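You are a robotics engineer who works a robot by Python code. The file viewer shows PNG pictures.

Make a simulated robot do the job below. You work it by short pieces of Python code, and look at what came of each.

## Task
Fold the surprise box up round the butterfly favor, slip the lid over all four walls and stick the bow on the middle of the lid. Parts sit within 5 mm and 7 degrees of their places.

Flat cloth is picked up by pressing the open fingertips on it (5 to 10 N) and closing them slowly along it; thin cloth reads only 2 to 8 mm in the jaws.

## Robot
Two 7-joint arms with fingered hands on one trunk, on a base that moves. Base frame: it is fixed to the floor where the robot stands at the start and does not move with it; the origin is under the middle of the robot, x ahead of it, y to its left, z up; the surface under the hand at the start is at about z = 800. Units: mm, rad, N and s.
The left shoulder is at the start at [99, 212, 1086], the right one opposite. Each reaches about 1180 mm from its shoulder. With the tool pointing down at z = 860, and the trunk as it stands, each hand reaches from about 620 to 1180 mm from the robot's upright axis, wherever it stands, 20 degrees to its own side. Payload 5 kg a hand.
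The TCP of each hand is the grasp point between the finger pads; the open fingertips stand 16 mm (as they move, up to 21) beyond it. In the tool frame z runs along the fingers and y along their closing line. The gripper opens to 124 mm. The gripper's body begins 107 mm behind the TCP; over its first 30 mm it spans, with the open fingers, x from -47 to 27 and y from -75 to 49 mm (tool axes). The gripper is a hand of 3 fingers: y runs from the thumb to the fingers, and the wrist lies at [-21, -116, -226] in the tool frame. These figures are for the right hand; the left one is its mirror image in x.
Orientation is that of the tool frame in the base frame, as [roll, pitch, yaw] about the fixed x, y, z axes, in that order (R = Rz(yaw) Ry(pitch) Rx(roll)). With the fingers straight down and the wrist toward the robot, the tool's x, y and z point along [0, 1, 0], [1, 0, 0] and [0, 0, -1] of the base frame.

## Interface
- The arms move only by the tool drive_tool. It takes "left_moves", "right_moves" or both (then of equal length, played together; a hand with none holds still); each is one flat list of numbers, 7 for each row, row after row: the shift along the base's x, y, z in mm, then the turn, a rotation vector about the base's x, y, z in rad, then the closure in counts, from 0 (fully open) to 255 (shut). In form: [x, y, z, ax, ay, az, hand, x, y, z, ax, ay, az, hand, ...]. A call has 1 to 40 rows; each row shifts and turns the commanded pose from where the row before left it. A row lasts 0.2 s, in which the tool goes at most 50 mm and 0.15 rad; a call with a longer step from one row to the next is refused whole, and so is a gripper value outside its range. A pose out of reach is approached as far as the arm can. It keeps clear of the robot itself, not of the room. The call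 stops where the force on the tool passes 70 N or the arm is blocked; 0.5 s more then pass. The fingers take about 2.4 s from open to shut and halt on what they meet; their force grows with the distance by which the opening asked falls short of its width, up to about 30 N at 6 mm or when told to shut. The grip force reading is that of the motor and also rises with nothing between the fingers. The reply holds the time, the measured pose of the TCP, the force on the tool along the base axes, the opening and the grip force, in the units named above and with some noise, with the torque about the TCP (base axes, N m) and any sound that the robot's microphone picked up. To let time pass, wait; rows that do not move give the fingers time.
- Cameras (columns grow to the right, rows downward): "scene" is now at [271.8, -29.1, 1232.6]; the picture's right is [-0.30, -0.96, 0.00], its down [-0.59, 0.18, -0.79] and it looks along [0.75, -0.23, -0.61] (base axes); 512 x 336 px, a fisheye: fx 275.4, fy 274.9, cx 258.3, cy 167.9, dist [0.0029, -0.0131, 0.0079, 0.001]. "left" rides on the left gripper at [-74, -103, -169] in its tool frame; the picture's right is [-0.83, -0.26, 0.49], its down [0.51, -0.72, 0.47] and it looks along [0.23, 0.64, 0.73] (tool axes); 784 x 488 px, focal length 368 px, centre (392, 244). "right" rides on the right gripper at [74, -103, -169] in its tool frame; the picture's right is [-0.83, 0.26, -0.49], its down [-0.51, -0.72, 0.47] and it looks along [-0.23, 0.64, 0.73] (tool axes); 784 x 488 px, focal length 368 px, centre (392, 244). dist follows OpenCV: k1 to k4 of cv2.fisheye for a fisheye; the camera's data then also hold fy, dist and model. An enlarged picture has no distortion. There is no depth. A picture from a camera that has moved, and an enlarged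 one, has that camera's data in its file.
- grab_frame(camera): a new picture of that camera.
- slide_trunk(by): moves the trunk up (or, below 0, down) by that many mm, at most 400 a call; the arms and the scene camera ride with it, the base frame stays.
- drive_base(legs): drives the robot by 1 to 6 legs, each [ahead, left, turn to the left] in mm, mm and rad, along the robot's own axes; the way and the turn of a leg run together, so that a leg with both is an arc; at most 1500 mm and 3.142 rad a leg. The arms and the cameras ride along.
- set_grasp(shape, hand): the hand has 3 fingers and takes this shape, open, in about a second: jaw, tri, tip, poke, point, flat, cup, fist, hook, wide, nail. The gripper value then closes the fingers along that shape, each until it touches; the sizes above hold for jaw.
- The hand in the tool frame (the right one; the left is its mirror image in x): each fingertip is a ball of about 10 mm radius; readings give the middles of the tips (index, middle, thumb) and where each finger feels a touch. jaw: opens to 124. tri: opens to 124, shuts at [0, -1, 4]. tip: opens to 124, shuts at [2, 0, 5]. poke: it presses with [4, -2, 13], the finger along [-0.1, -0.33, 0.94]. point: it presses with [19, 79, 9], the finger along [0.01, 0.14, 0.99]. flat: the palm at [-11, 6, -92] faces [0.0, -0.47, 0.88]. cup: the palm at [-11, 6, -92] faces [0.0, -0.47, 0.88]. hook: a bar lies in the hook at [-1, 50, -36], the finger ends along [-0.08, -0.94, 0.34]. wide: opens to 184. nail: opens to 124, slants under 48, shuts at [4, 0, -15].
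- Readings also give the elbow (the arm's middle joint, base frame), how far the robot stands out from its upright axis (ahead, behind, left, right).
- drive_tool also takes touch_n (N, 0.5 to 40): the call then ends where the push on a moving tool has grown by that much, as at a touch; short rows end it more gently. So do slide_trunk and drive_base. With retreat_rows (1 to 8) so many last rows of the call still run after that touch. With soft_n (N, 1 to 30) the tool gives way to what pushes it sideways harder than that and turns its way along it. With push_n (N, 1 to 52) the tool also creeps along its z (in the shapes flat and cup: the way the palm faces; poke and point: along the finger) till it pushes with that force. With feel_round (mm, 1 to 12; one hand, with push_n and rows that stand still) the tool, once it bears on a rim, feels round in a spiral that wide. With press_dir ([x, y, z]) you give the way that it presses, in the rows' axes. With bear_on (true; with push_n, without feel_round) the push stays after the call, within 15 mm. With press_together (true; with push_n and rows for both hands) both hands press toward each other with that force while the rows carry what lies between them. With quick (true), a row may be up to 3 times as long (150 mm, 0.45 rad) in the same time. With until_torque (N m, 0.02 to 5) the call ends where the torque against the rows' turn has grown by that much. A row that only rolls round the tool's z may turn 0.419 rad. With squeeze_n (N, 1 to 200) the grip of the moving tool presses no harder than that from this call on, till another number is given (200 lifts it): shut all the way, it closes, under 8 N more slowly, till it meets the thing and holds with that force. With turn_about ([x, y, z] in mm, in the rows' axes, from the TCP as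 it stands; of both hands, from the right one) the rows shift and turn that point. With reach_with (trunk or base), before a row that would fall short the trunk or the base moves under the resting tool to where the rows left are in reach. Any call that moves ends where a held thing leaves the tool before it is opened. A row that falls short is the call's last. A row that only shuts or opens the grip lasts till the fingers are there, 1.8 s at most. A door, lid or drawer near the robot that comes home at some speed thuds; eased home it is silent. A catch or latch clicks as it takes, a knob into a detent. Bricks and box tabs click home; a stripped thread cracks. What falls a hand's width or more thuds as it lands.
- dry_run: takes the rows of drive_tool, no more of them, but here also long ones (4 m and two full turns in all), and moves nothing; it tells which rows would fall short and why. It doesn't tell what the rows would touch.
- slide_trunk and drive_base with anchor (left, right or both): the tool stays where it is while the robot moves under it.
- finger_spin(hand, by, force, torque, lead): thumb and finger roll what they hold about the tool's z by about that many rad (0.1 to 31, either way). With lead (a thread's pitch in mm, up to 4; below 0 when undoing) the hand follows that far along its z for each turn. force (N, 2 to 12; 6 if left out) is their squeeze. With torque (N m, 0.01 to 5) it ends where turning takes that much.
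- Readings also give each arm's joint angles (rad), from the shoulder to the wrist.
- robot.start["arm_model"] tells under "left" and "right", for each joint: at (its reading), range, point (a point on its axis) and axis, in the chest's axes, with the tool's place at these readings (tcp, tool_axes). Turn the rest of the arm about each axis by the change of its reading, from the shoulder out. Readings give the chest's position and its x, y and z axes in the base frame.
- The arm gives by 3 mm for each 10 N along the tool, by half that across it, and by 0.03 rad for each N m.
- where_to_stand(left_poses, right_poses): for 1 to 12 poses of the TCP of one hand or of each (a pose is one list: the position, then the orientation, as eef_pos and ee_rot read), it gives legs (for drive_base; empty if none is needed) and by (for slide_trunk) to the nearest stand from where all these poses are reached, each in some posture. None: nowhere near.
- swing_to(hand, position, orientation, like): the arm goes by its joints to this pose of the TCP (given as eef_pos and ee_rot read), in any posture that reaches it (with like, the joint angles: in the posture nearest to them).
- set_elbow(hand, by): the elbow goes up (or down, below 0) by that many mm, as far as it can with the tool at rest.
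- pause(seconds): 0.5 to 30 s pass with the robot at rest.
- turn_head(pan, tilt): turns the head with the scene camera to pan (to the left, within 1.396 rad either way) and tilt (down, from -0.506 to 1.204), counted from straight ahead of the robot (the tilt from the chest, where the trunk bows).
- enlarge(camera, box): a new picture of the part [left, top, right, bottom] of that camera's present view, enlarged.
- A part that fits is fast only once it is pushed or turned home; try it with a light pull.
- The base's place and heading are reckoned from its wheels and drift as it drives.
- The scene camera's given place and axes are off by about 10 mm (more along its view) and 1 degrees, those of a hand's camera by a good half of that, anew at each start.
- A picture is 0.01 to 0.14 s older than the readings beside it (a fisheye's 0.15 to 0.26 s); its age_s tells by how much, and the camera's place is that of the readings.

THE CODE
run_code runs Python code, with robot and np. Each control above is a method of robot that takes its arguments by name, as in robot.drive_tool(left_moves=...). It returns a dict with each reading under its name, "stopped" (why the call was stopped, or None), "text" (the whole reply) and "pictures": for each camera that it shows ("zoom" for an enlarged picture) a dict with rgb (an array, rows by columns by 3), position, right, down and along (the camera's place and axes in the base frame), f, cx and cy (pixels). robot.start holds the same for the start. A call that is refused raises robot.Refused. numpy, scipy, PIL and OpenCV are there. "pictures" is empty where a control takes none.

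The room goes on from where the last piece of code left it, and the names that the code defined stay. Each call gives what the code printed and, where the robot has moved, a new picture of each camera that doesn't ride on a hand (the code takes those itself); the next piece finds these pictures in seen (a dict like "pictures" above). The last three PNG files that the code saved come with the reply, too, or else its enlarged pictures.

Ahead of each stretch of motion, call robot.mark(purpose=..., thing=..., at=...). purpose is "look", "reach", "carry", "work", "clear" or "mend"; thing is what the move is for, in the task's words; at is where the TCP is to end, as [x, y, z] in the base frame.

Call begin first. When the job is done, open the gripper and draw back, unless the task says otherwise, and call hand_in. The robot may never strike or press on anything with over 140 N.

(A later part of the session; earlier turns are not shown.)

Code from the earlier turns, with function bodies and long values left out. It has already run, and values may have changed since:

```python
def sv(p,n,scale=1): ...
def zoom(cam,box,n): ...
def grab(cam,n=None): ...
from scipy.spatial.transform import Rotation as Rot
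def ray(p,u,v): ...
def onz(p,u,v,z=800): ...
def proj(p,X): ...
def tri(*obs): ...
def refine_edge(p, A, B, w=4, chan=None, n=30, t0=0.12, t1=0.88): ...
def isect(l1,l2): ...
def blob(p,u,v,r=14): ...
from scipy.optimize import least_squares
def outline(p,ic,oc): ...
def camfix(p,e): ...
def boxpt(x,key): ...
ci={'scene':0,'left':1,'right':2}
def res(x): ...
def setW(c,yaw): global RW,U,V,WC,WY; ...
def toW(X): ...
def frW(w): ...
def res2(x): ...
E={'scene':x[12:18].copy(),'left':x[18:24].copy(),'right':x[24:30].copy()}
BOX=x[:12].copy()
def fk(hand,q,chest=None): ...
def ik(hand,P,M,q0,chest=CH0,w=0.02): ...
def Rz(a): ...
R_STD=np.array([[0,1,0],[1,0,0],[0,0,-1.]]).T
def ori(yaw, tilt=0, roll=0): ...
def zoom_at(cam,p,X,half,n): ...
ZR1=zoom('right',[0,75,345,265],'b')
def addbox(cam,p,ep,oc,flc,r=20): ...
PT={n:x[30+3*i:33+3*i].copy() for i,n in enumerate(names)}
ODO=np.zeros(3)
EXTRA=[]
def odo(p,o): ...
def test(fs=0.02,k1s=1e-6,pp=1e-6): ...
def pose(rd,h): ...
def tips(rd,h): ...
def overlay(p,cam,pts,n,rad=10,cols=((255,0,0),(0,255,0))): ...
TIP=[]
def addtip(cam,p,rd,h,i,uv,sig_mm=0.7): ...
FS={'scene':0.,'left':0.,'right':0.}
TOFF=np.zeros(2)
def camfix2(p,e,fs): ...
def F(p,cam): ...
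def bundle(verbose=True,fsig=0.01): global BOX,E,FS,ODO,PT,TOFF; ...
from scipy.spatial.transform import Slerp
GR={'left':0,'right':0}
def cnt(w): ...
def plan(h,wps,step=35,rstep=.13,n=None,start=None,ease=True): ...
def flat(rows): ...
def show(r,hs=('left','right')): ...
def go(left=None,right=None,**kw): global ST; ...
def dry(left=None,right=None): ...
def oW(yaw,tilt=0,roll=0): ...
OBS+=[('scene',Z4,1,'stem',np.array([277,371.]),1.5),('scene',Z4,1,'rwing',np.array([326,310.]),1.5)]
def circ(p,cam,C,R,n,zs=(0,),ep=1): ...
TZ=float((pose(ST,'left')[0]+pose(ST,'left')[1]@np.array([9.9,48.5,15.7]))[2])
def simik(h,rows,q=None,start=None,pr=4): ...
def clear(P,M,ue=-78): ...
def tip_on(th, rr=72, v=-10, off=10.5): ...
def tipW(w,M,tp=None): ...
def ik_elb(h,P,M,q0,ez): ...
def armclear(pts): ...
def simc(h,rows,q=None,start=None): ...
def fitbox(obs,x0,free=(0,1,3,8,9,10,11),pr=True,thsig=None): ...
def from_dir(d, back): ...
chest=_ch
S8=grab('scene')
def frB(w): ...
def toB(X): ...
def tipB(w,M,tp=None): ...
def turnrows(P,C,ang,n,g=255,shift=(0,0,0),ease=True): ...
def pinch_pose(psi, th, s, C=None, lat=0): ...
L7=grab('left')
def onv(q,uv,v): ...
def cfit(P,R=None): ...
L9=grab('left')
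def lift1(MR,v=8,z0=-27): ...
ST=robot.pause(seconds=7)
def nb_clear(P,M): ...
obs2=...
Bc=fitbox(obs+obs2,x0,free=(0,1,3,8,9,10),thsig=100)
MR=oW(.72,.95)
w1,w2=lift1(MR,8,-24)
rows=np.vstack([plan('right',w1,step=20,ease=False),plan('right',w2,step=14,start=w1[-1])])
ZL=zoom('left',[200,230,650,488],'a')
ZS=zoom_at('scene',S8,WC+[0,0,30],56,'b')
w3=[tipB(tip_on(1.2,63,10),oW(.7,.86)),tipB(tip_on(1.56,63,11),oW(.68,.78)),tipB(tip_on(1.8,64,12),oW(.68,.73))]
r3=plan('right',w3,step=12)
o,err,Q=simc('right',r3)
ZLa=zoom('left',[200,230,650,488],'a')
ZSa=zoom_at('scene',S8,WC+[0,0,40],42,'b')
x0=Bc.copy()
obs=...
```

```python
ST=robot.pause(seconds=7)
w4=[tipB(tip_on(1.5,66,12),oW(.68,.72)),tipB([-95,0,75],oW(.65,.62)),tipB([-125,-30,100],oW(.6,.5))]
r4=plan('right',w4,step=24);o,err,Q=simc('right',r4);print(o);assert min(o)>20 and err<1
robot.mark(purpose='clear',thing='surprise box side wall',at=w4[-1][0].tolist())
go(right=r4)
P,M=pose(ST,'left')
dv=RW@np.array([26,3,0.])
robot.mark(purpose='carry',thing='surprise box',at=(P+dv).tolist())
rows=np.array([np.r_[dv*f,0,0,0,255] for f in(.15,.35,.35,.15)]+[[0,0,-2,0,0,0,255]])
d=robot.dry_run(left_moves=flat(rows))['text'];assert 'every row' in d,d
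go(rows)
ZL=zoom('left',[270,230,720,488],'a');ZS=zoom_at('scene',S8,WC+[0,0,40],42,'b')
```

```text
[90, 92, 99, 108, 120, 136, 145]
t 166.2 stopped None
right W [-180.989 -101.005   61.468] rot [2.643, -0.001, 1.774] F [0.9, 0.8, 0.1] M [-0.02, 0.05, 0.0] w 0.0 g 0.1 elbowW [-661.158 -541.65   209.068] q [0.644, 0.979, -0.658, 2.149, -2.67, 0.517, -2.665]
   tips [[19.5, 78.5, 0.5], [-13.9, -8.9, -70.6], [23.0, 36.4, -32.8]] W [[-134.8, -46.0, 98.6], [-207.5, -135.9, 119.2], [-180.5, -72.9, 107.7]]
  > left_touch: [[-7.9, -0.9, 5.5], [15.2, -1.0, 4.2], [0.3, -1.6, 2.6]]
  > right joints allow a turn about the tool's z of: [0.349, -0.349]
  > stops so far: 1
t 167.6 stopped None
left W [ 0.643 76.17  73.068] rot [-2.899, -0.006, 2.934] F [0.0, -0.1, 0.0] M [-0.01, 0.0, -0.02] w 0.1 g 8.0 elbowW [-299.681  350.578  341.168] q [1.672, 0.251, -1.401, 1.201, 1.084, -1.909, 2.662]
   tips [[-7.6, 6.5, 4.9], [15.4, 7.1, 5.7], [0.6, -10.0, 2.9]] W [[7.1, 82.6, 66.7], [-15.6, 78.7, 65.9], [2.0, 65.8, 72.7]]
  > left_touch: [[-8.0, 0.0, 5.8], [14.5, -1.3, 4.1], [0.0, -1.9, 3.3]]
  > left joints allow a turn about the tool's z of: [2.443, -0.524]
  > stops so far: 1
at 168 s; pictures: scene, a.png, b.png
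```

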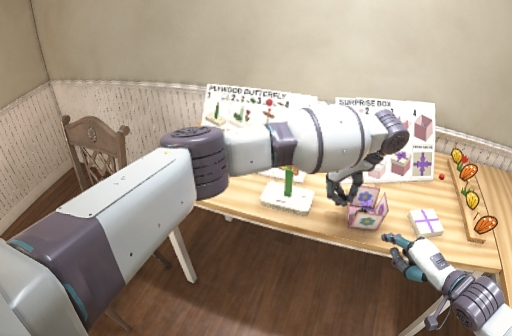

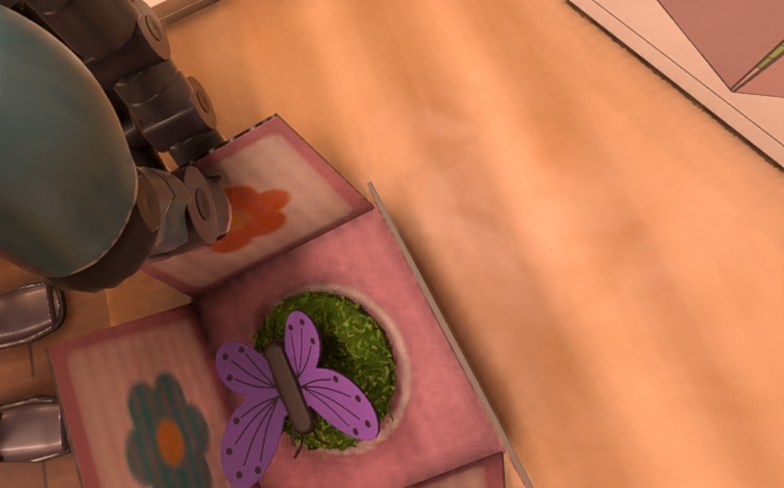

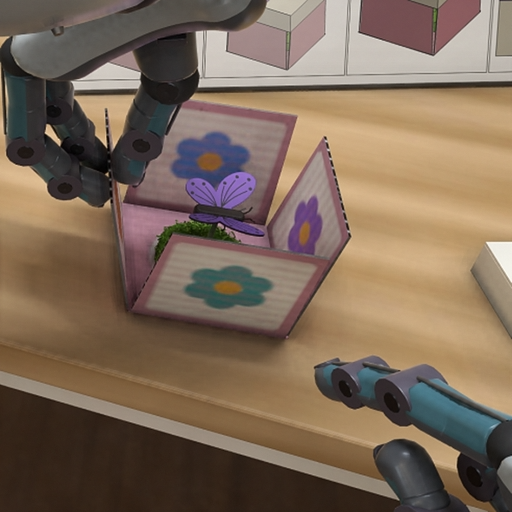

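```python
P,M=pose(ST,'left')
robot.mark(purpose='clear',thing='surprise box',at=(P-M[:,2]*42).tolist())
go(np.array([[0,0,0,0,0,0,cnt(24)]]))
go(plan('left',[(P-M[:,2]*42,M,cnt(50))],step=14))
robot.mark(purpose='reach',thing='lid',at=frW([28,-205,17]).tolist())
ST=robot.set_grasp(shape='jaw',hand='right');GR['right']=0;show(ST,['right'])
ZL=zoom('left',[300,250,660,488],'a');ZS=zoom_at('scene',S8,WC+[20,0,40],42,'b');R5=grab('right')
```

```text
t 169.5 stopped None
left W [ 0.435 76.408 72.968] rot [-2.899, -0.006, 2.934] F [0.5, -0.2, -0.1] M [-0.01, 0.02, 0.0] w 23.1 g 0.0 elbowW [-299.681  350.578  341.168] q [1.67, 0.253, -1.4, 1.201, 1.084, -1.909, 2.663]
   tips [[-8.0, 20.9, 3.6], [14.5, 21.7, 5.1], [0.5, -23.8, 4.2]] W [[4.6, 97.0, 64.4], [-17.6, 93.2, 62.9], [4.4, 52.6, 74.6]]
  > left joints allow a turn about the tool's z of: [2.443, -0.524]
  > stops so far: 1
t 171.0 stopped None
left W [ -2.679  86.485 115.268] rot [-2.899, -0.004, 2.934] F [0.3, -0.1, -0.4] M [-0.02, -0.01, 0.0] w 46.6 g 0.0 elbowW [-294.334  366.346  383.268] q [1.758, 0.29, -1.468, 1.251, 1.192, -1.909, 2.691]
   tips [[-9.0, 34.1, 5.1], [15.3, 33.8, 6.0], [-0.5, -36.3, 3.6]] W [[0.2, 119.5, 102.1], [-23.6, 114.4, 101.4], [4.5, 51.1, 120.5]]
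  > left joints allow a turn about the tool's z of: [2.443, -0.349]
  > stops so far: 1
t 171.9 stopped None
right W [-180.697 -100.667   61.368] rot [2.643, -0.001, 1.774] F [-0.2, -1.3, 0.4] M [0.02, 0.02, -0.02] w 113.1 g 0.0 elbowW [-660.765 -541.812  209.268] q [0.646, 0.979, -0.66, 2.149, -2.669, 0.517, -2.667]
   tips [[9.1, 70.9, 4.1], [-15.7, 61.6, 5.0], [2.6, -65.4, 4.2]] W [[-132.7, -57.0, 91.7], [-125.2, -81.9, 86.4], [-228.0, -129.7, 26.4]]
  > stops so far: 1
at 172 s; pictures: scene, a.png, b.png, right.png
```

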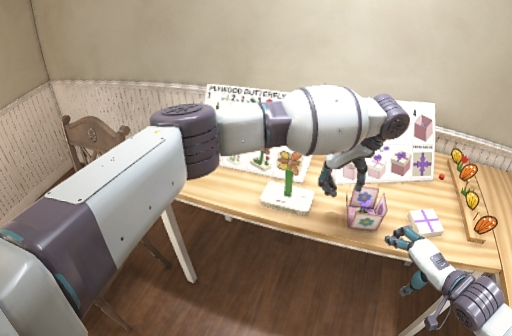

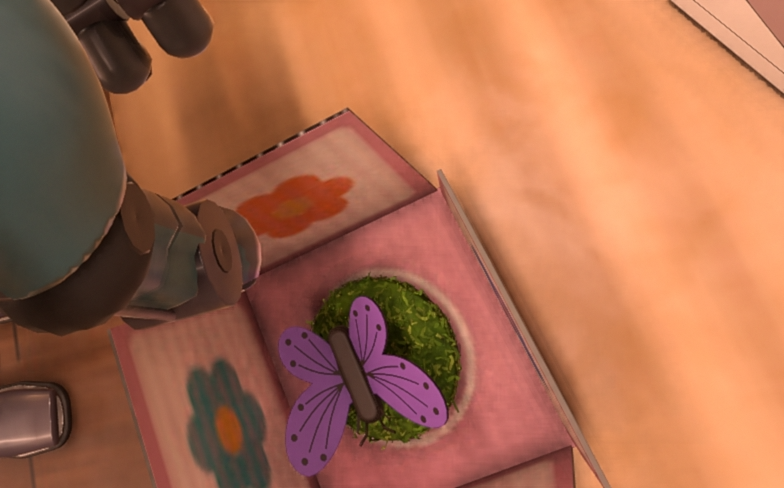

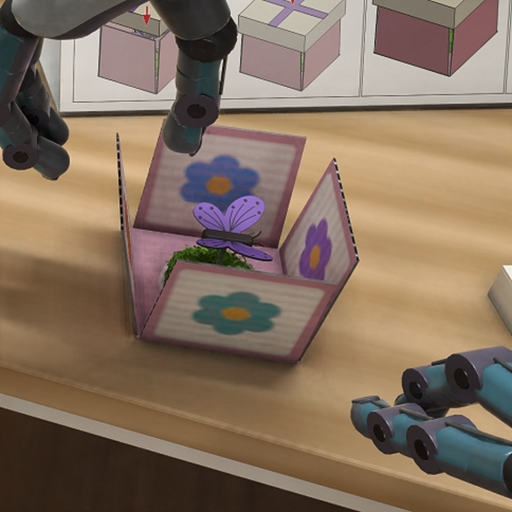

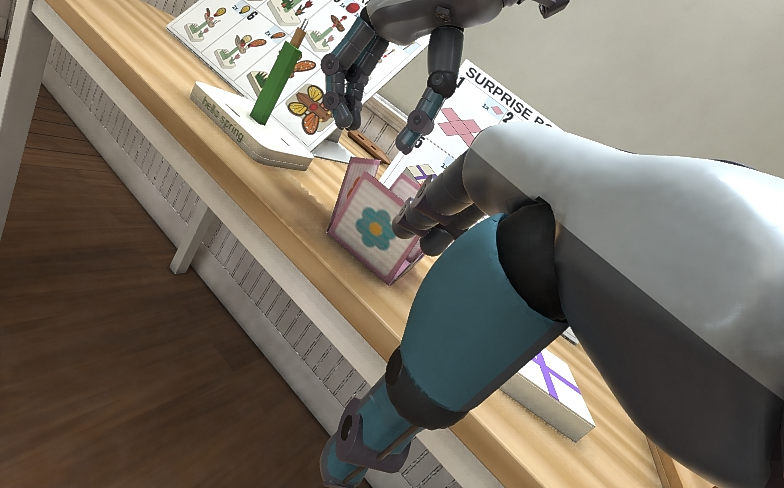

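```python
ZR=zoom('right',[310,140,450,295],'a');ZRl=zoom('right',[480,330,620,450],'b');ZSl=zoom('scene',[398,196,456,250],'c')
zl=F(ZL,'left')
print('hinge',[toW(onz(zl,*q,WC[2])) for q in[(437,189),(572,446),(244,290)]])
ring=[toW(onz(zl,*q,WC[2])) for q in[(380,271),(420,281),(452,307),(470,345),(471,385),(455,420),(425,441),(395,447)]]
disc=[toW(onz(zl,*q,WC[2])) for q in[(365,277),(400,279),(430,295),(452,325),(460,360),(455,390)]]
print('ring',cfit(ring,28.8),'disc',cfit(disc,26))
```

```text
hinge [array([47.668, 61.898,  0.   ]), array([ 63.569, -26.433,   0.   ]), array([-39.531,  42.734,   0.   ])]
ring (array([12.801,  9.488, 27.   ]), np.float64(1.1)) disc (array([11.858, 11.359, 27.   ]), np.float64(0.3))
at 172 s; pictures: a.png, b.png, c.png
```

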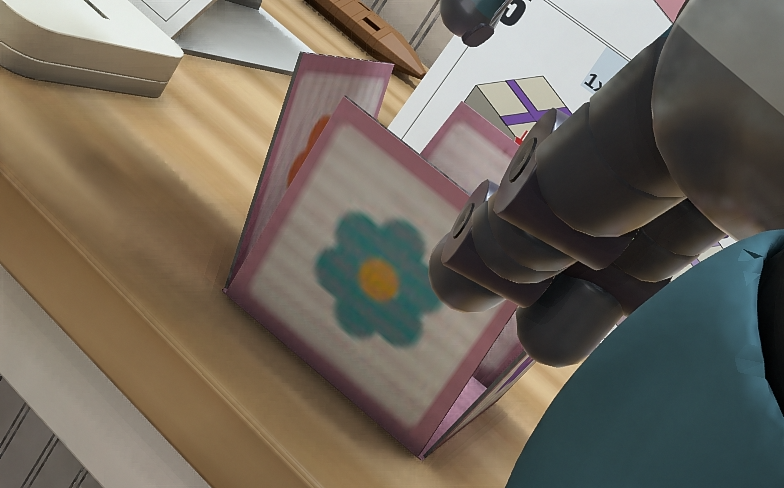

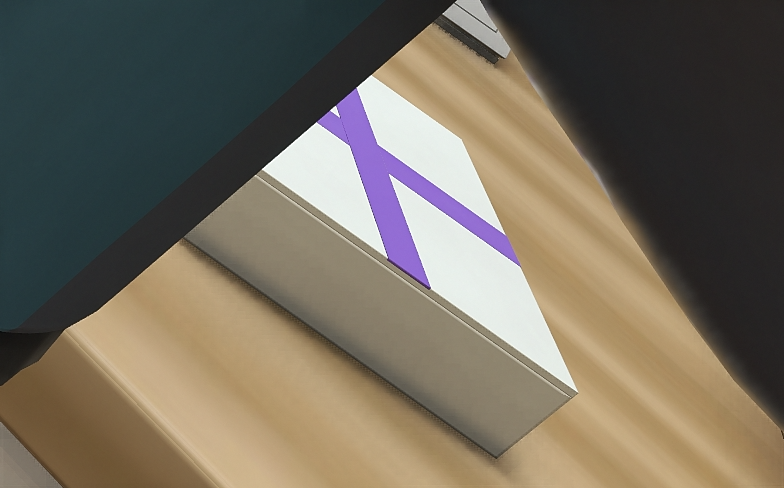

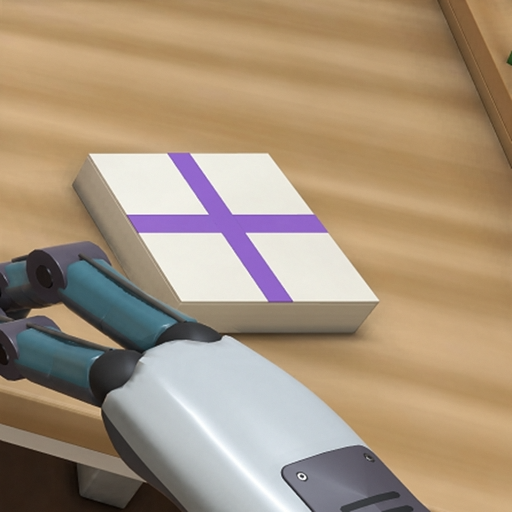

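```python
def boxpt2(x,key):
    t,k=key
    if t=='h':   # base corner between wall k and k+1
        ang=x[3]+k*np.pi/2+np.pi/4;return x[:3]+x[4]*np.sqrt(2)*np.array([np.cos(ang),np.sin(ang),0])
    return boxpt(x,key)
def lidpt(y,key):
    t,k=key;ang=y[2]+k*np.pi/2+np.pi/4
    return np.array([y[0]+y[3]/np.sqrt(2)*np.cos(ang),y[1]+y[3]/np.sqrt(2)*np.sin(ang),TZ+(y[4] if t=='t' else 0)])
# walls: 0 B(right) 1 L(far) 2 F(left) 3 R(near); lid corners k: 0 far-left,1 near-left,2 near-right,3 far-right
O2=[('left',ZL,('oa',2),(347,108)),('left',ZL,('ob',1),(441,171)),('left',ZL,('oa',3),(110,330)),('left',ZL,('h',1),(437,189)),('left',ZL,('h',0),(572,446)),
('scene',ZS,('oa',3),(177,263)),('scene',ZS,('ob',3),(337,285)),('scene',ZS,('oa',1),(307,137)),('scene',ZS,('ob',0),(334,159)),('scene',ZS,('oa',0),(359,261)),('scene',ZS,('oa',2),(117,133)),('scene',ZS,('ob',2),(129,254)),('scene',ZS,('h',2),(136,338)),('scene',ZS,('h',3),(298,363)),
('right',ZR,('oa',3),(346,97)),('right',ZR,('ob',2),(302,53)),('right',ZR,('oa',2),(393,64)),('right',ZR,('ob',1),(463,101)),('right',ZR,('h',2),(224,291)),('right',ZR,('h',3),(423,458))]
O3=[('scene',ZSl,('t',0),(89,153)),('scene',ZSl,('t',1),(180,302)),('scene',ZSl,('t',2),(380,302)),('scene',ZSl,('t',3),(269,153)),('scene',ZSl,('b',0),(72,186)),('scene',ZSl,('b',2),(357,332)),
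('right',ZRl,('t',2),(578,393)),('right',ZRl,('b',2),(497,458)),('right',ZRl,('t',3),(460,137)),
('right',ZR1,('t',0),(625,261)),('right',ZR1,('t',1),(611,387)),('right',ZR1,('t',2),(765,418)),('right',ZR1,('t',3),(765,299)),('right',ZR1,('b',1),(601,407)),
('left',L9,('t',0),(590,208)),('left',L9,('t',3),(675,99)),('left',L9,('t',1),(751,289)),('left',L9,('b',1),(735,296)),('left',L7,('t',0),(604,200)),('left',L7,('t',3),(708,78))]
B2=np.r_[frW([12,9,0]),WY+np.radians(281),42.6,88,40.7,44.6,1.44,1.4,1.25,1.4];LID=np.r_[frW([47,-206,0])[:2],WY+np.radians(22.5),95.5,24]
def bundle2(fsig=.015):
    global BOX,E,ODO,PT,FS,TOFF,B2,LID
    nm=list(PT);n0=33+3*len(nm);n1=n0+5
    def unpack(x):
        b=x[:12].copy();b[:2]=x[n1:n1+2];b[3]=x[n1+2];b[8:12]=x[n1+3:n1+7];b[5]+=x[n1+7];return b,x[n1+8:n1+13]
    def rs(x):
        r=[];cache={}
        def C(cam,p,ep):
            if id(p) not in cache:
                q=camfix2(p,x[12+6*ci[cam]:18+6*ci[cam]],x[n0+ci[cam]])
                cache[id(p)]=odo(q,x[30:33]) if ep==0 else q
            return cache[id(p)]
        for cam,p,ep,key,uv,s in OBS:
            X=boxpt(x,key) if isinstance(key,tuple) else x[33+3*nm.index(key):36+3*nm.index(key)]
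            r+=list((proj(C(cam,p,ep),X)-uv)/(2*s))
        for cam,p,X,M,uv,s in TIP:
            r+=list((proj(C(cam,p,1),X+M@np.r_[0,x[n0+3:n0+5]])-uv)/s)
        b,l=unpack(x)
        for cam,p,k,uv in O2:r+=list((proj(C(cam,p,1),boxpt2(b,k))-uv)/2.)
        for cam,p,k,uv in O3:r+=list((proj(C(cam,p,1),lidpt(l,k))-uv)/(2. if p['f']>500 else 1.))
        for cam,s in(('scene',1),('left',.6),('right',.6)):
            e=x[12+6*ci[cam]:18+6*ci[cam]];r+=list(e[:3]/(s*np.array([6,6,10])))+list(e[3:]/(s*.012))
        r+=[(x[4]-x[6]-2)/1,x[n1+7]/2]+list(x[8:12]/0.003)+list(x[30:33]/np.array([6,6,.012]))+list(x[n0:n0+3]/fsig)+list(x[n0+3:n0+5]/2)
        for f in EXTRA:r.append(f(x))
        return np.array(r)
    x0=np.r_[BOX,E['scene'],E['left'],E['right'],ODO,np.concatenate([PT[n] for n in nm]),[FS[c] for c in ci],TOFF,B2[:2],B2[3],B2[8:12],0,LID]
    s=least_squares(rs,x0,x_scale='jac',loss='soft_l1');x=s.x
    BOX=x[:12].copy();E={'scene':x[12:18].copy(),'left':x[18:24].copy(),'right':x[24:30].copy()};ODO=x[30:33].copy()
    FS={c:x[n0+ci[c]] for c in ci};TOFF=x[n0+3:n0+5].copy();PT={n:x[33+3*i:36+3*i].copy() for i,n in enumerate(nm)};B2,LID=unpack(x)
    print('cost',s.cost,x[12:30].reshape(3,6),x[n0:n0+5]);print('box',toW(B2[:3]),np.degrees(B2[3]-WY),B2[4:8],np.degrees(B2[8:]));print('lid',toW(np.r_[LID[:2],TZ]),np.degrees(LID[2]-WY),LID[3:])
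    for cam,p,k,uv in O2:print(cam,k,(proj(F(p,cam),boxpt2(B2,k))-uv).round(0),end='; ')
    print()
    for cam,p,k,uv in O3:print(cam,k,(proj(F(p,cam),lidpt(LID,k))-uv).round(0),end='; ')
bundle2()
```

```text
cost 109.88572141484576 [[-0.511 11.386  3.355 -0.006 -0.013  0.009]
 [ 6.058  1.156 -0.279 -0.009 -0.003 -0.002]
 [ 7.437  2.861  2.808  0.002 -0.003 -0.001]] [-0.001 -0.023 -0.012 -0.383  0.281]
box [10.945  9.543 -0.619] 280.3134885954404 [44.911 83.185 40.742 42.409] [83.861 80.902 74.065 80.711]
lid [  44.381 -207.14    -1.213] 22.319615127022384 [96.127 25.587]
left ('oa', 2) [-1.  6.]; left ('ob', 1) [0. 1.]; left ('oa', 3) [-1.  1.]; left ('h', 1) [ 0. -0.]; left ('h', 0) [1. 0.]; scene ('oa', 3) [ 0. -3.]; scene ('ob', 3) [ 1. -2.]; scene ('oa', 1) [-1. -0.]; scene ('ob', 0) [ 0. -0.]; scene ('oa', 0) [-0.  1.]; scene ('oa', 2) [1. 1.]; scene ('ob', 2) [ -5. -23.]; scene ('h', 2) [ 2. -1.]; scene ('h', 3) [ 2. -1.]; right ('oa', 3) [-1. -1.]; right ('ob', 2) [-1.  0.]; right ('oa', 2) [-0.  0.]; right ('ob', 1) [-1.  1.]; right ('h', 2) [ 1. -4.]; right ('h', 3) [-0. -3.]; 
scene ('t', 0) [1. 2.]; scene ('t', 1) [4. 0.]; scene ('t', 2) [1. 0.]; scene ('t', 3) [-0.  1.]; scene ('b', 0) [1. 0.]; scene ('b', 2) [-1.  1.]; right ('t', 2) [1. 0.]; right ('b', 2) [-0.  0.]; right ('t', 3) [-0.  0.]; right ('t', 0) [-1. -0.]; right ('t', 1) [-2. -1.]; right ('t', 2) [-2. -1.]; right ('t', 3) [-2. -0.]; right ('b', 1) [-2.  0.]; left ('t', 0) [-0. -1.]; left ('t', 3) [-0. -2.]; left ('t', 1) [ 1. -1.]; left ('b', 1) [-2. -1.]; left ('t', 0) [-1.  1.]; left ('t', 3) [0. 1.];
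at 172 s; pictures: none, as the robot has not moved
```

```python
Cb=np.r_[B2[:2],WC[2]];yb=B2[3]-WY-1.5*np.pi
from collections import defaultdict
dd=defaultdict(list)
for cam,p,k,uv in O2:
    if not(cam=='scene' and k==('ob',2)):dd[k].append((F(p,cam),*uv))
for k,o in dd.items():
    if len(o)>1:X=tri(*o);print(k,toB(X[0]),X[1])
    elif k[0]=='h':print(k,toB(onz(*o[0],WC[2])))
za=zoom('right',[340,215,400,255],'a');zb=zoom('right',[545,400,610,445],'b');zc=zoom('left',[440,310,510,355],'c')
```

```text
('oa', 2) [41.849 68.553 79.409] [0.6, 0.3, 0.4]
('ob', 1) [58.177 40.68  82.008] [0.2, 0.2]
('oa', 3) [-58.743  40.633  80.656] [0.5, 1.0, 1.0]
('h', 1) [44.908 44.8   -0.   ]
('h', 0) [ 44.774 -44.717   0.   ]
('h', 2) [-43.426  45.245  -3.142] [0.4, 0.4]
('h', 3) [-43.62  -44.855  -2.392] [0.6, 0.6]
at 172 s; pictures: a.png, b.png, c.png
```

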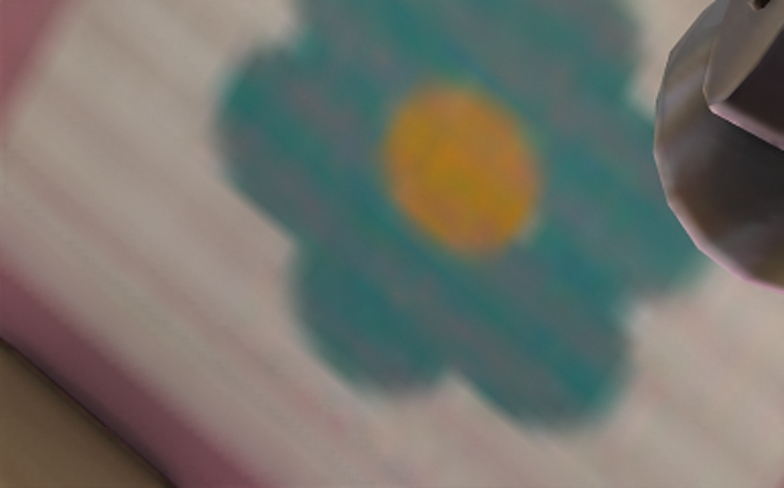

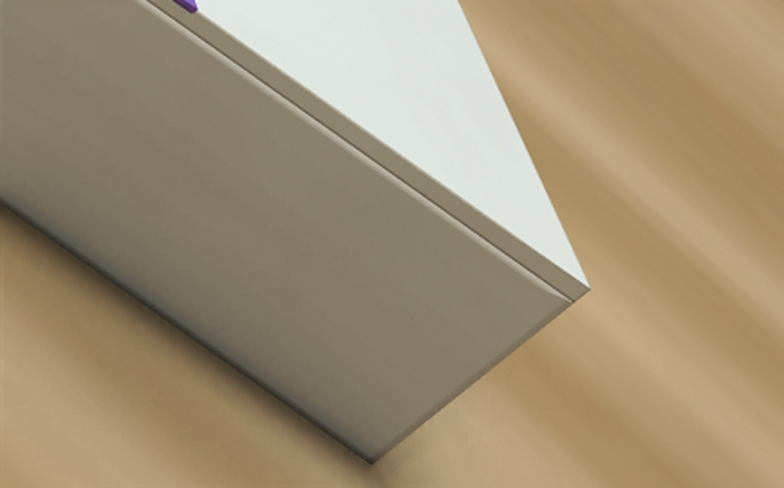

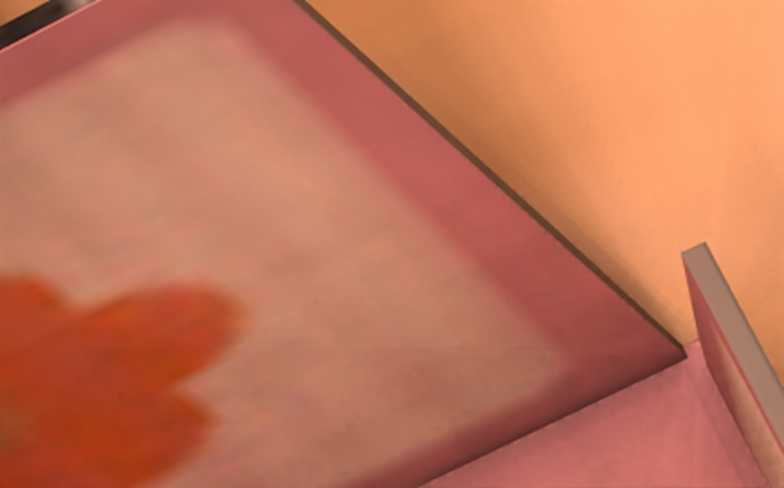

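```python
RB=Rz(WY+yb)
def peg_pose(r,a=17,z=52,pitch=.58,tipsT=None):
    zt=np.array([np.cos(pitch)*.7071,-np.cos(pitch)*.7071,-np.sin(pitch)]);yt=np.array([.7071,.7071,0]);M=RB@np.array([np.cross(yt,zt),yt,zt]).T
    t=np.array([[-8.5,25,4.8],[0,-25,3.5]]) if tipsT is None else np.array(tipsT)[[0,2]]
    mid=np.array([-(r+a)/2,(r+a)/2,z])
    return frB(mid)-M@t.mean(0),M
Ppre,Mpeg=peg_pose(52.2+36,17+36)
P,M=pose(ST,'left')
Mh=Slerp([0,1],Rot.from_matrix([M,Mpeg]))(.5).as_matrix()
wl=[(frB([-45,100,125]),Mh,cnt(36)),(Ppre+[0,0,6],Mpeg,cnt(30))]
LY=LID[2];Ml=ori(LY);Cl=np.r_[LID[:2],TZ]
Pl=Cl+np.array([0,0,14.5+4.3])+Ml@np.array([2,0,0])
wr=[(frW([-95,-175,100]),oW(.48,.22)),(Pl+[0,0,62],Ml)]
rl=plan('left',wl,step=26,rstep=.12);rr_=plan('right',wr,n=len(rl))
print(len(rl),np.abs(rr_[:,:3]).max());simik('left',rl);simik('right',rr_);print(simc('right',rr_)[:2]);dry(rl,rr_)
```

```text
11 25.22574721845831
3 [ 1.745  0.488 -1.545  1.718  0.902 -1.76   2.825] 0.0 0.0 elb [-324.  457.  380.] wr [-147.   52.  350.]
7 [ 1.689  0.589 -1.718  1.974  0.379 -1.591  2.959] 0.0 0.0 elb [-352.  500.  357.] wr [-263.   76.  265.]
10 [ 1.517  0.6   -1.76   1.951 -0.09  -1.479  3.002] 0.0 0.0 elb [-383.  506.  290.] wr [-307.   88.  162.]
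3 [ 0.924  1.007 -0.729  2.033 -2.356  0.779 -2.768] 0.0 0.0 elb [-598. -549.  254.] wr [-258. -266.  281.]
7 [ 1.15   0.87  -0.791  1.743 -2.203  0.996 -2.912] 0.0 0.0 elb [-517. -507.  256.] wr [-142. -277.  309.]
10 [ 1.285  0.731 -0.849  1.474 -2.175  1.073 -3.002] 0.0 0.0 elb [-454. -458.  260.] wr [ -55. -269.  305.]
([151, 168, 179, 185, 187, 188, 187, 187, 188, 191, 195], np.float64(0.0))
every row is in reach
left fingertips at the last pose, as now bent (base frame): [[714.0, -113.0, 863.0], [706.0, -101.0, 842.0], [652.0, -146.0, 857.0]]
right fingertips at the last pose, as now bent (base frame): [[755.0, -413.0, 878.0], [755.0, -437.0, 878.0], [611.0, -422.0, 881.0]]
at 172 s; pictures: scene
```

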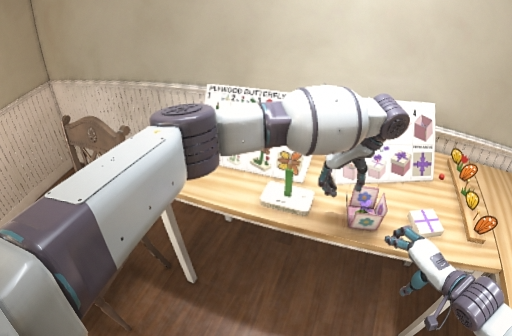

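```python
def lid_pose(Hu,Hv,z0,al):
    R=RB@Rot.from_rotvec(np.array([1,1,0])/np.sqrt(2)*al).as_matrix()
    return frB([Hu,Hv,z0])-R@np.array([46.5,-46.5,0]),R
# tool in lid frame
LT_P=np.array([0,2,18.8]);LT_R=R_STD.copy()
def tool_for(Hu,Hv,z0,al):
    C,R=lid_pose(Hu,Hv,z0,al);return C+R@LT_P,R@LT_R
al=np.radians(18)
seq=[(Pl+[0,0,62],Ml),(Pl,Ml),(Pl+[0,0,60],Ml),tool_for(67,-90,105,al*.7),tool_for(67,-63,95,al),tool_for(67,-63,68,al),tool_for(43,-43,68,al),tool_for(43,-43,70,0),tool_for(46.5,-46.5,59,0)]
st=pose(ST,'right');q=np.array(ST['right_joint angles']);allr=[]
for w in [wr[0]]+seq:
    rows=plan('right',[w],start=st,ease=False);allr.append(rows);o,err,Q=simc('right',rows,q=q,start=st);q=Q[-1];st=w;print(min(o),err,q,toW(fk('right',q,chest())[2][3]).round())
print(robot.dry_run(right_moves=flat(np.vstack(allr)))['text'])
Pf,_=peg_pose(52.2);rows=np.vstack([rl,plan('left',[(Pf,Mpeg)],start=wl[-1])]);simik('left',rows,pr=99);dry(rows)
JS=[((0,-48,-95),22),((0,-60,-55),17),((-10,0,-120),40),((-10,-45,-130),35),((-15,-80,-180),42),((-21,-116,-226),55),((74,-103,-169),22),((35,-103,-190),12)]
def spheres(h,P,M,w):
    m=np.array([-1,1,1]) if h=='left' else np.ones(3);y=w/2+10
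    L=JS+[((0,-y,3),10),((0,-y-8,-22),14),((9,y,4),10),((9,y+8,-20),14),((9,y+12,-45),15),((-16,y,4),10),((-16,y+8,-20),14),((-16,y+12,-45),15),((9,48,-90),16)]
    return [(P+M@(np.array(c,float)*m),r) for c,r in L]
for w in seq[5:8]:
    A=spheres('left',Pf,Mpeg,30);Bq=spheres('right',*w,96)
    d=[(round(np.linalg.norm(a-b)-ra-rb),i,j) for i,(a,ra) in enumerate(A) for j,(b,rb) in enumerate(Bq)];print(sorted(d)[:4])
```

```text
156 0.0 [ 0.992  0.978 -0.744  1.971 -2.301  0.864 -2.803] [-576. -541.  256.]
181 0.0 [ 1.285  0.731 -0.849  1.474 -2.175  1.073 -3.002] [-454. -458.  260.]
187 0.0 [ 1.266  0.727 -0.934  1.411 -2.176  0.953 -3.002] [-458. -455.  251.]
196 0.0 [ 1.32   0.753 -0.916  1.472 -2.148  1.039 -2.978] [-452. -465.  273.]
209 0.0 [ 1.449  0.499 -0.945  1.438 -2.223  1.329 -2.553] [-371. -362.  280.]
253 0.0 [ 1.454  0.451 -0.931  1.373 -2.16   1.351 -2.559] [-362. -342.  278.]
245 0.0 [ 1.428  0.448 -0.941  1.356 -2.174  1.315 -2.568] [-367. -340.  267.]
234 0.0 [ 1.402  0.464 -0.948  1.449 -2.196  1.337 -2.501] [-375. -347.  258.]
215 0.0 [ 1.363  0.494 -1.048  1.627 -2.542  1.295 -2.375] [-390. -358.  244.]
213 0.0 [ 1.355  0.493 -1.052  1.607 -2.547  1.273 -2.382] [-391. -358.  241.]
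right hand would fall short: row 19, 20 (row 19: the arm would meet the other arm; short by 13.0 mm and 0.017 rad; another posture of the arm reaches the last pose; with reach_with the robot looks for a place from which the rows are in reach)
right fingertips at the last pose, as now bent (base frame): [[809.0, -215.0, 877.0], [804.0, -239.0, 877.0], [666.0, -194.0, 879.0]]
Traceback (most recent call last):
  File "code111", line 15, in <module>
    Pf,_=peg_pose(52.2);rows=np.vstack([rl,plan('left',[(Pf,Mpeg)],start=wl[-1])]);simik('left',rows,pr=99);dry(rows)
                                           ~~~~^^^^^^^^^^^^^^^^^^^^^^^^^^^^^^^^^
  File "code29", line 7, in plan
    P0,M0=start if start is not None else pose(ST,h)
    ^^^^^
ValueError: too many values to unpack (expected 2)
at 172 s; pictures: scene
```

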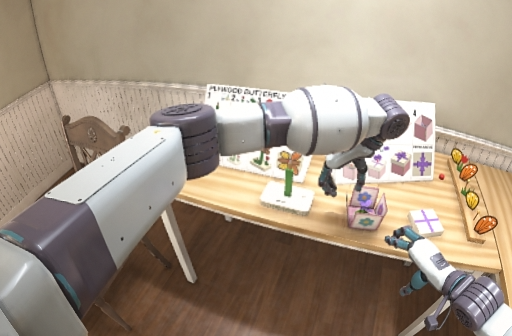

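```python
JS=[((0,-48,-95),22),((0,-60,-55),17),((-10,0,-120),40),((-10,-45,-130),35),((-15,-80,-180),42),((-21,-116,-226),55),((74,-103,-169),22),((35,-103,-190),12)]
def spheres(h,P,M,w):
    m=np.array([-1,1,1]) if h=='left' else np.ones(3);y=w/2+10
    L=JS+[((0,-y,3),10),((0,-y-8,-22),14),((9,y,4),10),((9,y+8,-20),14),((9,y+12,-45),15),((-16,y,4),10),((-16,y+8,-20),14),((-16,y+12,-45),15),((9,48,-90),16)]
    return [(P+M@(np.array(c,float)*m),r) for c,r in L]
Pf,_=peg_pose(52.2);rows=np.vstack([rl,plan('left',[(Pf,Mpeg)],start=wl[-1][:2])]);simik('left',rows,pr=99);dry(rows)
for w in seq[5:8]:
    A=spheres('left',Pf,Mpeg,30);Bq=spheres('right',*w,96)
    d=[(round(np.linalg.norm(a-b)-ra-rb),i,j) for i,(a,ra) in enumerate(A) for j,(b,rb) in enumerate(Bq)];print(sorted(d)[:4])
print([(i,toW(a).round(),r) for i,(a,r) in enumerate(spheres('left',Ppre,Mpeg,30))])
```

```text
12 [ 1.528  0.519 -1.74   1.822 -0.058 -1.427  2.989] 0.0 0.0 elb [-364.  471.  287.] wr [-265.   59.  156.]
every row is in reach
left fingertips at the last pose, as now bent (base frame): [[741.0, -155.0, 857.0], [734.0, -144.0, 836.0], [679.0, -188.0, 851.0]]
[(62, 9, 8), (63, 8, 8), (75, 10, 8), (77, 1, 8)]
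[(41, 9, 8), (49, 1, 8), (51, 8, 8), (60, 1, 9)]
[(11, 9, 8), (20, 8, 8), (25, 9, 9), (27, 1, 9)]
[(0, array([-169.,   75.,  103.]), 22), (1, array([-148.,   47.,   81.]), 17), (2, array([-163.,  130.,  108.]), 40), (3, array([-195.,   98.,  114.]), 35), (4, array([-252.,   94.,  137.]), 42), (5, array([-307.,   88.,  157.]), 55), (6, array([-217.,   42.,  205.]), 22), (7, array([-249.,   64.,  184.]), 12), (8, array([-88.,  48.,  49.]), 10), (9, array([-110.,   53.,   63.]), 14), (10, array([-55.,  86.,  56.]), 10), (11, array([-67., 104.,  69.]), 14), (12, array([-82., 119.,  83.]), 15), (13, array([-66.,  93.,  35.]), 10), (14, array([-78., 111.,  48.]), 14), (15, array([-93., 126.,  62.]), 15), (16, array([-106.,  149.,  108.]), 16)]
at 172 s; pictures: scene
```

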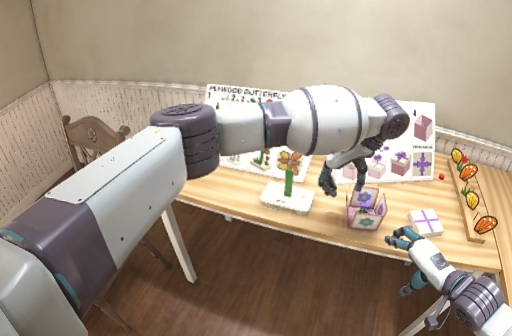

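```python
def wall_dist(X,b=None):
    b=B2 if b is None else b;out=[]
    for k in range(4):
        ang=b[3]+k*np.pi/2;u=np.array([np.cos(ang),np.sin(ang),0]);v=np.array([-u[1],u[0],0]);w=u*np.cos(b[8+k])+np.array([0,0,np.sin(b[8+k])])
        d=X-(b[:3]+b[4]*u);s=np.clip(d@w,0,85);t=np.clip(d@v,-42,42);out.append(np.linalg.norm(d-s*w-t*v))
    return min(out)
def path_clear(h,rows,w,start=None):
    P,M=start or pose(ST,h);P=P.copy();out=[]
    for rw in rows:
        P=P+rw[:3];M=Rot.from_rotvec(rw[3:6]).as_matrix()@M
        out.append(round(min(wall_dist(c)-r for c,r in spheres(h,P,M,w))))
    return out
a_=path_clear('left',rl,40);b_=path_clear('right',rr_,124);print(a_,b_)
assert min(a_)>6 and min(b_)>10
robot.mark(purpose='reach',thing='lid',at=Pl.tolist())
go(rl,rr_)
R6=grab('right');L12=grab('left')
```

```text
[34, 36, 38, 38, 39, 40, 37, 29, 23, 19, 17] [74, 70, 70, 74, 79, 87, 98, 109, 117, 123, 127]
t 175.0 stopped None
left W [-75.796  68.266  56.768] rot [-3.138, 0.992, 2.147] F [-0.5, 0.2, -0.4] M [0.01, 0.01, -0.03] w 30.8 g 0.1 elbowW [-409.981  511.322  247.668] q [1.382, 0.613, -1.597, 1.953, -0.15, -1.468, 2.885]
   tips [[-8.7, 25.2, 4.6], [14.7, 24.9, 4.6], [-0.1, -25.1, 3.7]] W [[-54.4, 84.1, 61.5], [-65.1, 91.1, 41.9], [-87.4, 45.8, 54.9]]
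right W [  44.114 -203.955   80.568] rot [-3.138, -0.002, 1.57] F [-0.8, 1.0, -0.1] M [-0.01, -0.02, 0.04] w 123.1 g 0.1 elbowW [-448.338 -462.738  262.568] q [1.297, 0.735, -0.862, 1.475, -2.162, 1.075, -3.0]
   tips [[9.1, 70.9, 4.1], [-14.5, 72.7, 4.7], [-0.1, -72.5, 2.3]] W [[106.1, -168.3, 76.2], [116.8, -189.4, 75.6], [-22.8, -231.9, 78.5]]
  > left joints allow a turn about the tool's z of: [3.665, -2.094]
  > right joints allow a turn about the tool's z of: [3.316, 0.0]
  > stops so far: 1
at 175 s; pictures: scene, right.png, left.png
```

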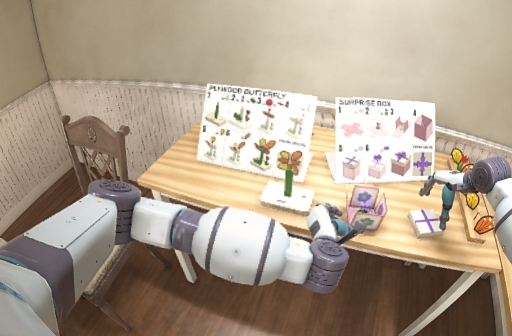

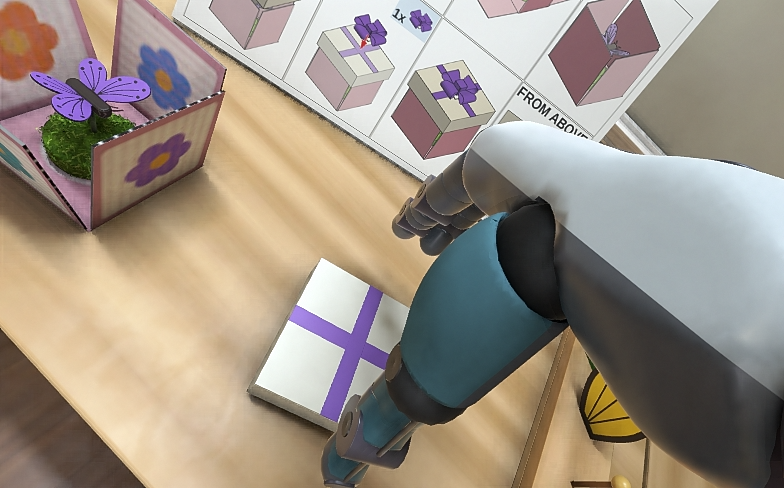

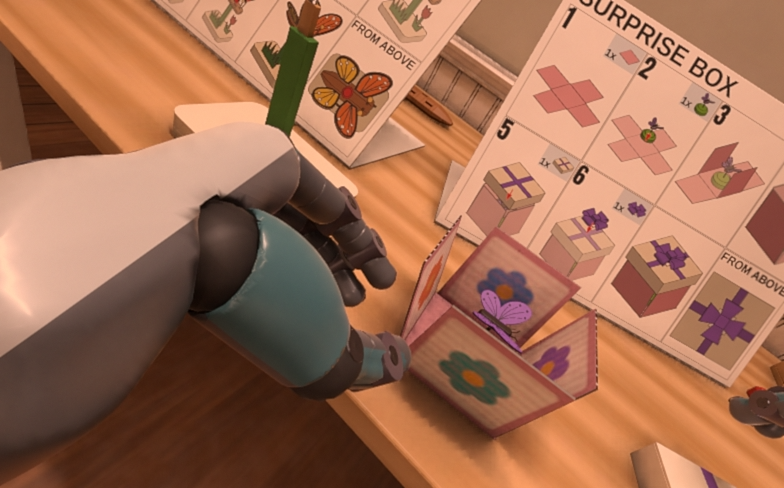

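```python
ZLb=zoom('left',[385,205,615,445],'a');ZRb=zoom('right',[0,0,260,240],'b');ZRl2=zoom('right',[235,245,425,435],'c')
```

```text
at 175 s; pictures: a.png, b.png, c.png
```

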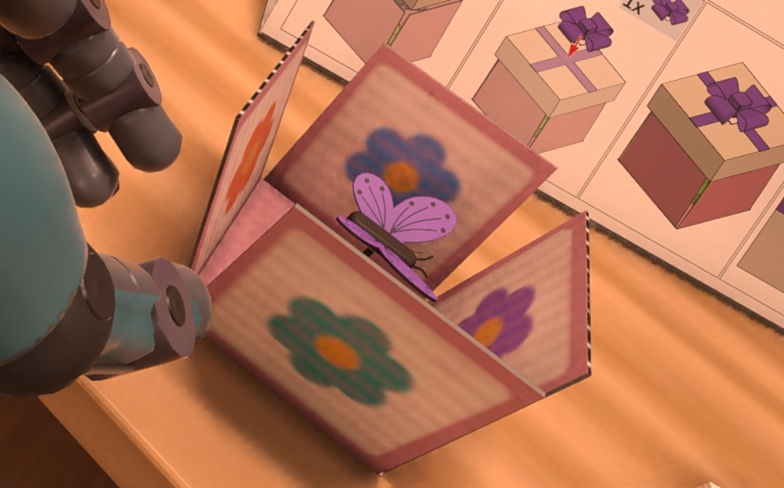

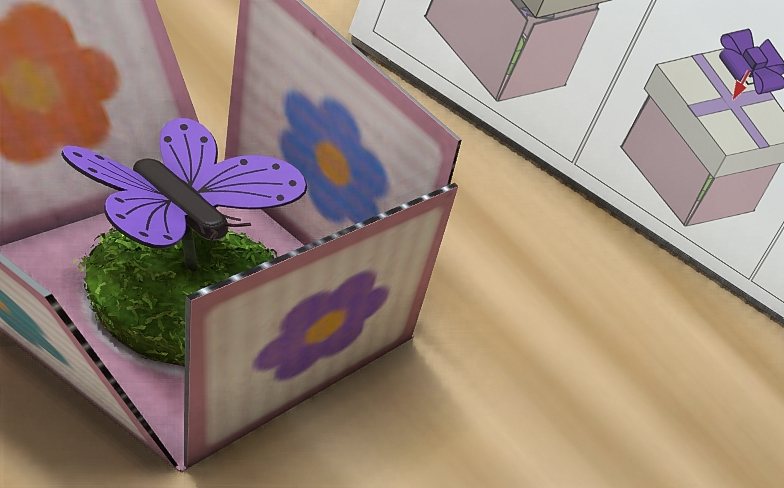

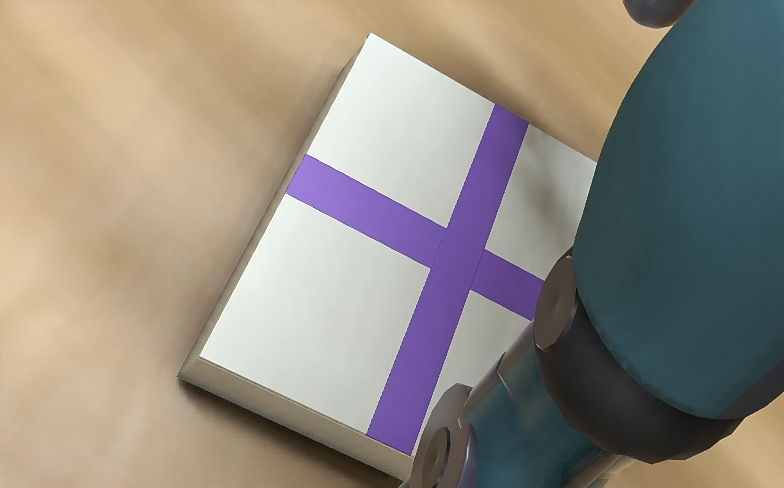

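```python
O2=[o for o in O2 if not(o[0]=='scene' and o[2]==('ob',2))]
O2n=[('left',ZLb,('oa',2),(312,22)),('left',ZLb,('ob',2),(237,117)),('left',ZLb,('ob',1),(386,44)),('left',ZLb,('oa',1),(556,168)),('left',ZLb,('ob',0),(586,212)),('left',ZLb,('oa',0),(589,374)),('left',ZLb,('oa',3),(298,205)),('left',ZLb,('ob',3),(545,394)),('left',ZLb,('h',3),(381,474)),
('right',ZRb,('oa',0),(187,294)),('right',ZRb,('ob',0),(455,185)),('right',ZRb,('oa',1),(459,139)),('right',ZRb,('ob',3),(49,296)),('right',ZRb,('h',3),(182,470)),('right',ZRb,('h',0),(413,338))]
O2+=O2n
O3+=[('right',ZRl2,('t',0),(370,33)),('right',ZRl2,('t',1),(199,357)),('right',ZRl2,('b',1),(177,377))]
bundle2()
Cb=np.r_[B2[:2],WC[2]];yb=B2[3]-WY-1.5*np.pi;RB=Rz(WY+yb)
dd=defaultdict(list)
for cam,p,k,uv in O2:dd[k].append((F(p,cam),*uv))
print()
for k,o in sorted(dd.items()):
    if len(o)>1:X=tri(*o);print(k,toB(X[0]),X[1])
zr=F(ZRl2,'right');print('lid centre by right cam',toW(onz(zr,458,258,TZ+LID[4])),[toW(onz(zr,*q,TZ+LID[4])) for q in((370,33),(199,357))])
```

```text
cost 114.53125335889091 [[-0.629 11.154  3.145 -0.005 -0.014  0.009]
 [ 5.424  1.483 -1.227 -0.008 -0.003 -0.004]
 [ 7.072  4.206 -0.111  0.006 -0.001 -0.001]] [-0.001 -0.02  -0.006 -0.672 -0.177]
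box [11.377  9.873 -0.494] 280.0586085354005 [44.812 84.153 40.482 42.636] [84.282 81.763 73.675 80.432]
lid [  45.353 -207.395   -1.213] 22.326164717678093 [96.244 25.725]
left ('oa', 2) [-0.  2.]; left ('ob', 1) [-1.  1.]; left ('oa', 3) [-1. -0.]; left ('h', 1) [ 2. -1.]; left ('h', 0) [ 2. -1.]; scene ('oa', 3) [ 1. -4.]; scene ('ob', 3) [ 0. -2.]; scene ('oa', 1) [-0.  0.]; scene ('ob', 0) [-0. -1.]; scene ('oa', 0) [-2. -1.]; scene ('oa', 2) [0. 0.]; scene ('h', 2) [ 2. -2.]; scene ('h', 3) [ 1. -1.]; right ('oa', 3) [-0. -3.]; right ('ob', 2) [-1. -3.]; right ('oa', 2) [-1. -1.]; right ('ob', 1) [0. 0.]; right ('h', 2) [ 1. -5.]; right ('h', 3) [-1. -4.]; left ('oa', 2) [ 1. -1.]; left ('ob', 2) [-1.  2.]; left ('ob', 1) [-1. -1.]; left ('oa', 1) [ 1. -1.]; left ('ob', 0) [-0. -1.]; left ('oa', 0) [-0.  2.]; left ('oa', 3) [-1.  2.]; left ('ob', 3) [1. 4.]; left ('h', 3) [ 1. -0.]; right ('oa', 0) [-1.  3.]; right ('ob', 0) [-1.  0.]; right ('oa', 1) [2. 3.]; right ('ob', 3) [ 1. -1.]; right ('h', 3) [-1. -1.]; right ('h', 0) [ 0. -2.]; 
scene ('t', 0) [2. 2.]; scene ('t', 1) [4. 0.]; scene ('t', 2) [ 2. -0.]; scene ('t', 3) [0. 1.]; scene ('b', 0) [2. 0.]; scene ('b', 2) [-0.  1.]; right ('t', 2) [ 1. -1.]; right ('b', 2) [-0. -1.]; right ('t', 3) [0. 1.]; right ('t', 0) [-1.  0.]; right ('t', 1) [-1. -1.]; right ('t', 2) [-2. -0.]; right ('t', 3) [-2.  0.]; right ('b', 1) [-2.  0.]; left ('t', 0) [-1. -2.]; left ('t', 3) [-1. -3.]; left ('t', 1) [-0. -3.]; left ('b', 1) [-2. -2.]; left ('t', 0) [-1.  0.]; left ('t', 3) [0. 0.]; right ('t', 0) [-1.  2.]; right ('t', 1) [-1.  1.]; right ('b', 1) [-2.  2.]; 
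('h', 0) [ 44.268 -45.049  -0.784] [0.2, 0.2]
('h', 2) [-43.718  44.978  -2.944] [0.3, 0.3]
('h', 3) [-44.437 -45.039  -1.456] [0.6, 0.8, 0.2, 0.4]
('oa', 0) [-40.469 -53.337  83.666] [0.9, 0.5, 0.5]
('oa', 1) [ 56.07  -40.16   83.478] [0.3, 0.6, 0.5]
('oa', 2) [40.786 68.575 79.954] [0.5, 0.1, 0.5, 0.4]
('oa', 3) [-58.905  40.307  81.618] [0.0, 1.5, 0.5, 1.4]
('ob', 0) [ 40.372 -53.334  83.175] [0.3, 0.1, 0.3]
('ob', 1) [57.047 40.391 82.752] [0.4, 0.2, 0.5]
('ob', 2) [-38.055  68.771  79.17 ] [0.1, 0.1]
('ob', 3) [-58.853 -40.273  82.14 ] [0.9, 1.1, 0.2]
lid centre by right cam [  46.258 -207.364   24.512] [array([  72.286, -144.422,   24.512]), array([ -17.04 , -181.135,   24.512])]
at 175 s; pictures: none, as the robot has not moved
```

```python
LY=LID[2];Ml=ori(LY);Cl=np.r_[frW([45.7,-207.4,0])[:2],TZ]
Pl=Cl+np.array([0,0,19.5])+Ml@np.array([2,0,0])
rows=plan('right',[(Pl+[0,0,30],Ml,cnt(121)),(Pl,Ml,cnt(118))],step=16)
d=robot.dry_run(right_moves=flat(rows))['text'];assert 'every row' in d,d
go(right=rows)
ZRl3=zoom('right',[230,180,480,440],'a')
```

```text
t 176.5 stopped None
right W [  45.529 -205.532   17.368] rot [-3.137, -0.003, 1.562] F [0.2, -0.4, 0.0] M [0.05, -0.02, -0.03] w 116.5 g 0.0 elbowW [-456.507 -449.891  243.968] q [1.253, 0.717, -0.904, 1.408, -2.183, 0.97, -3.012]
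   tips [[8.3, 67.7, 5.7], [-14.9, 69.4, 5.4], [0.2, -69.5, 2.3]] W [[105.1, -172.4, 11.4], [115.4, -193.2, 11.6], [-18.9, -231.5, 15.4]]
  > right joints allow a turn about the tool's z of: [2.967, 0.0]
  > stops so far: 1
at 177 s; pictures: scene, a.png
```

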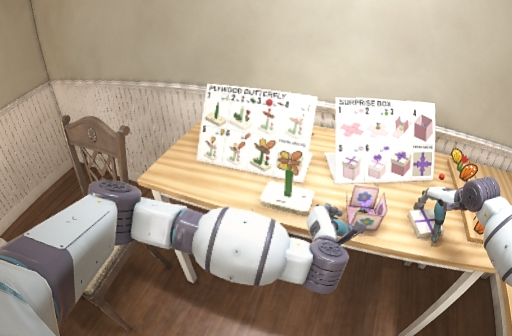

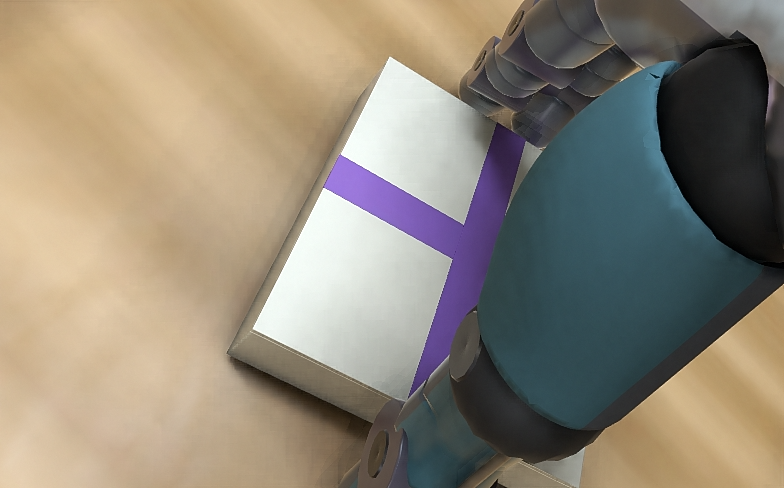

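```python
go(right=np.array([[0,0,1,0,0,0,cnt(108)],[0,0,0,0,0,0,255],[0,0,0,0,0,0,255]]),squeeze_n=9)
STg=ST
ZRl3=zoom('right',[230,180,480,440],'a')
```

```text
t 178.1 stopped None
right W [  43.767 -205.725   18.768] rot [-3.137, -0.001, 1.562] F [1.0, -0.3, 0.1] M [0.01, 0.0, 0.0] w 95.4 g 9.1 elbowW [-456.507 -449.891  243.968] q [1.253, 0.717, -0.904, 1.41, -2.185, 0.974, -3.009]
   tips [[10.2, 55.7, 4.4], [-15.8, 56.3, 5.8], [-0.3, -56.7, 3.7]] W [[91.5, -175.3, 14.1], [101.8, -199.2, 12.7], [-8.7, -227.3, 15.3]]
  > right_touch: [[9.5, 48.6, 4.6], [-14.8, 49.4, 4.9], [0.7, -49.7, 4.4]]
  > right joints allow a turn about the tool's z of: [2.967, 0.0]
  > stops so far: 1
at 178 s; pictures: scene, a.png
```

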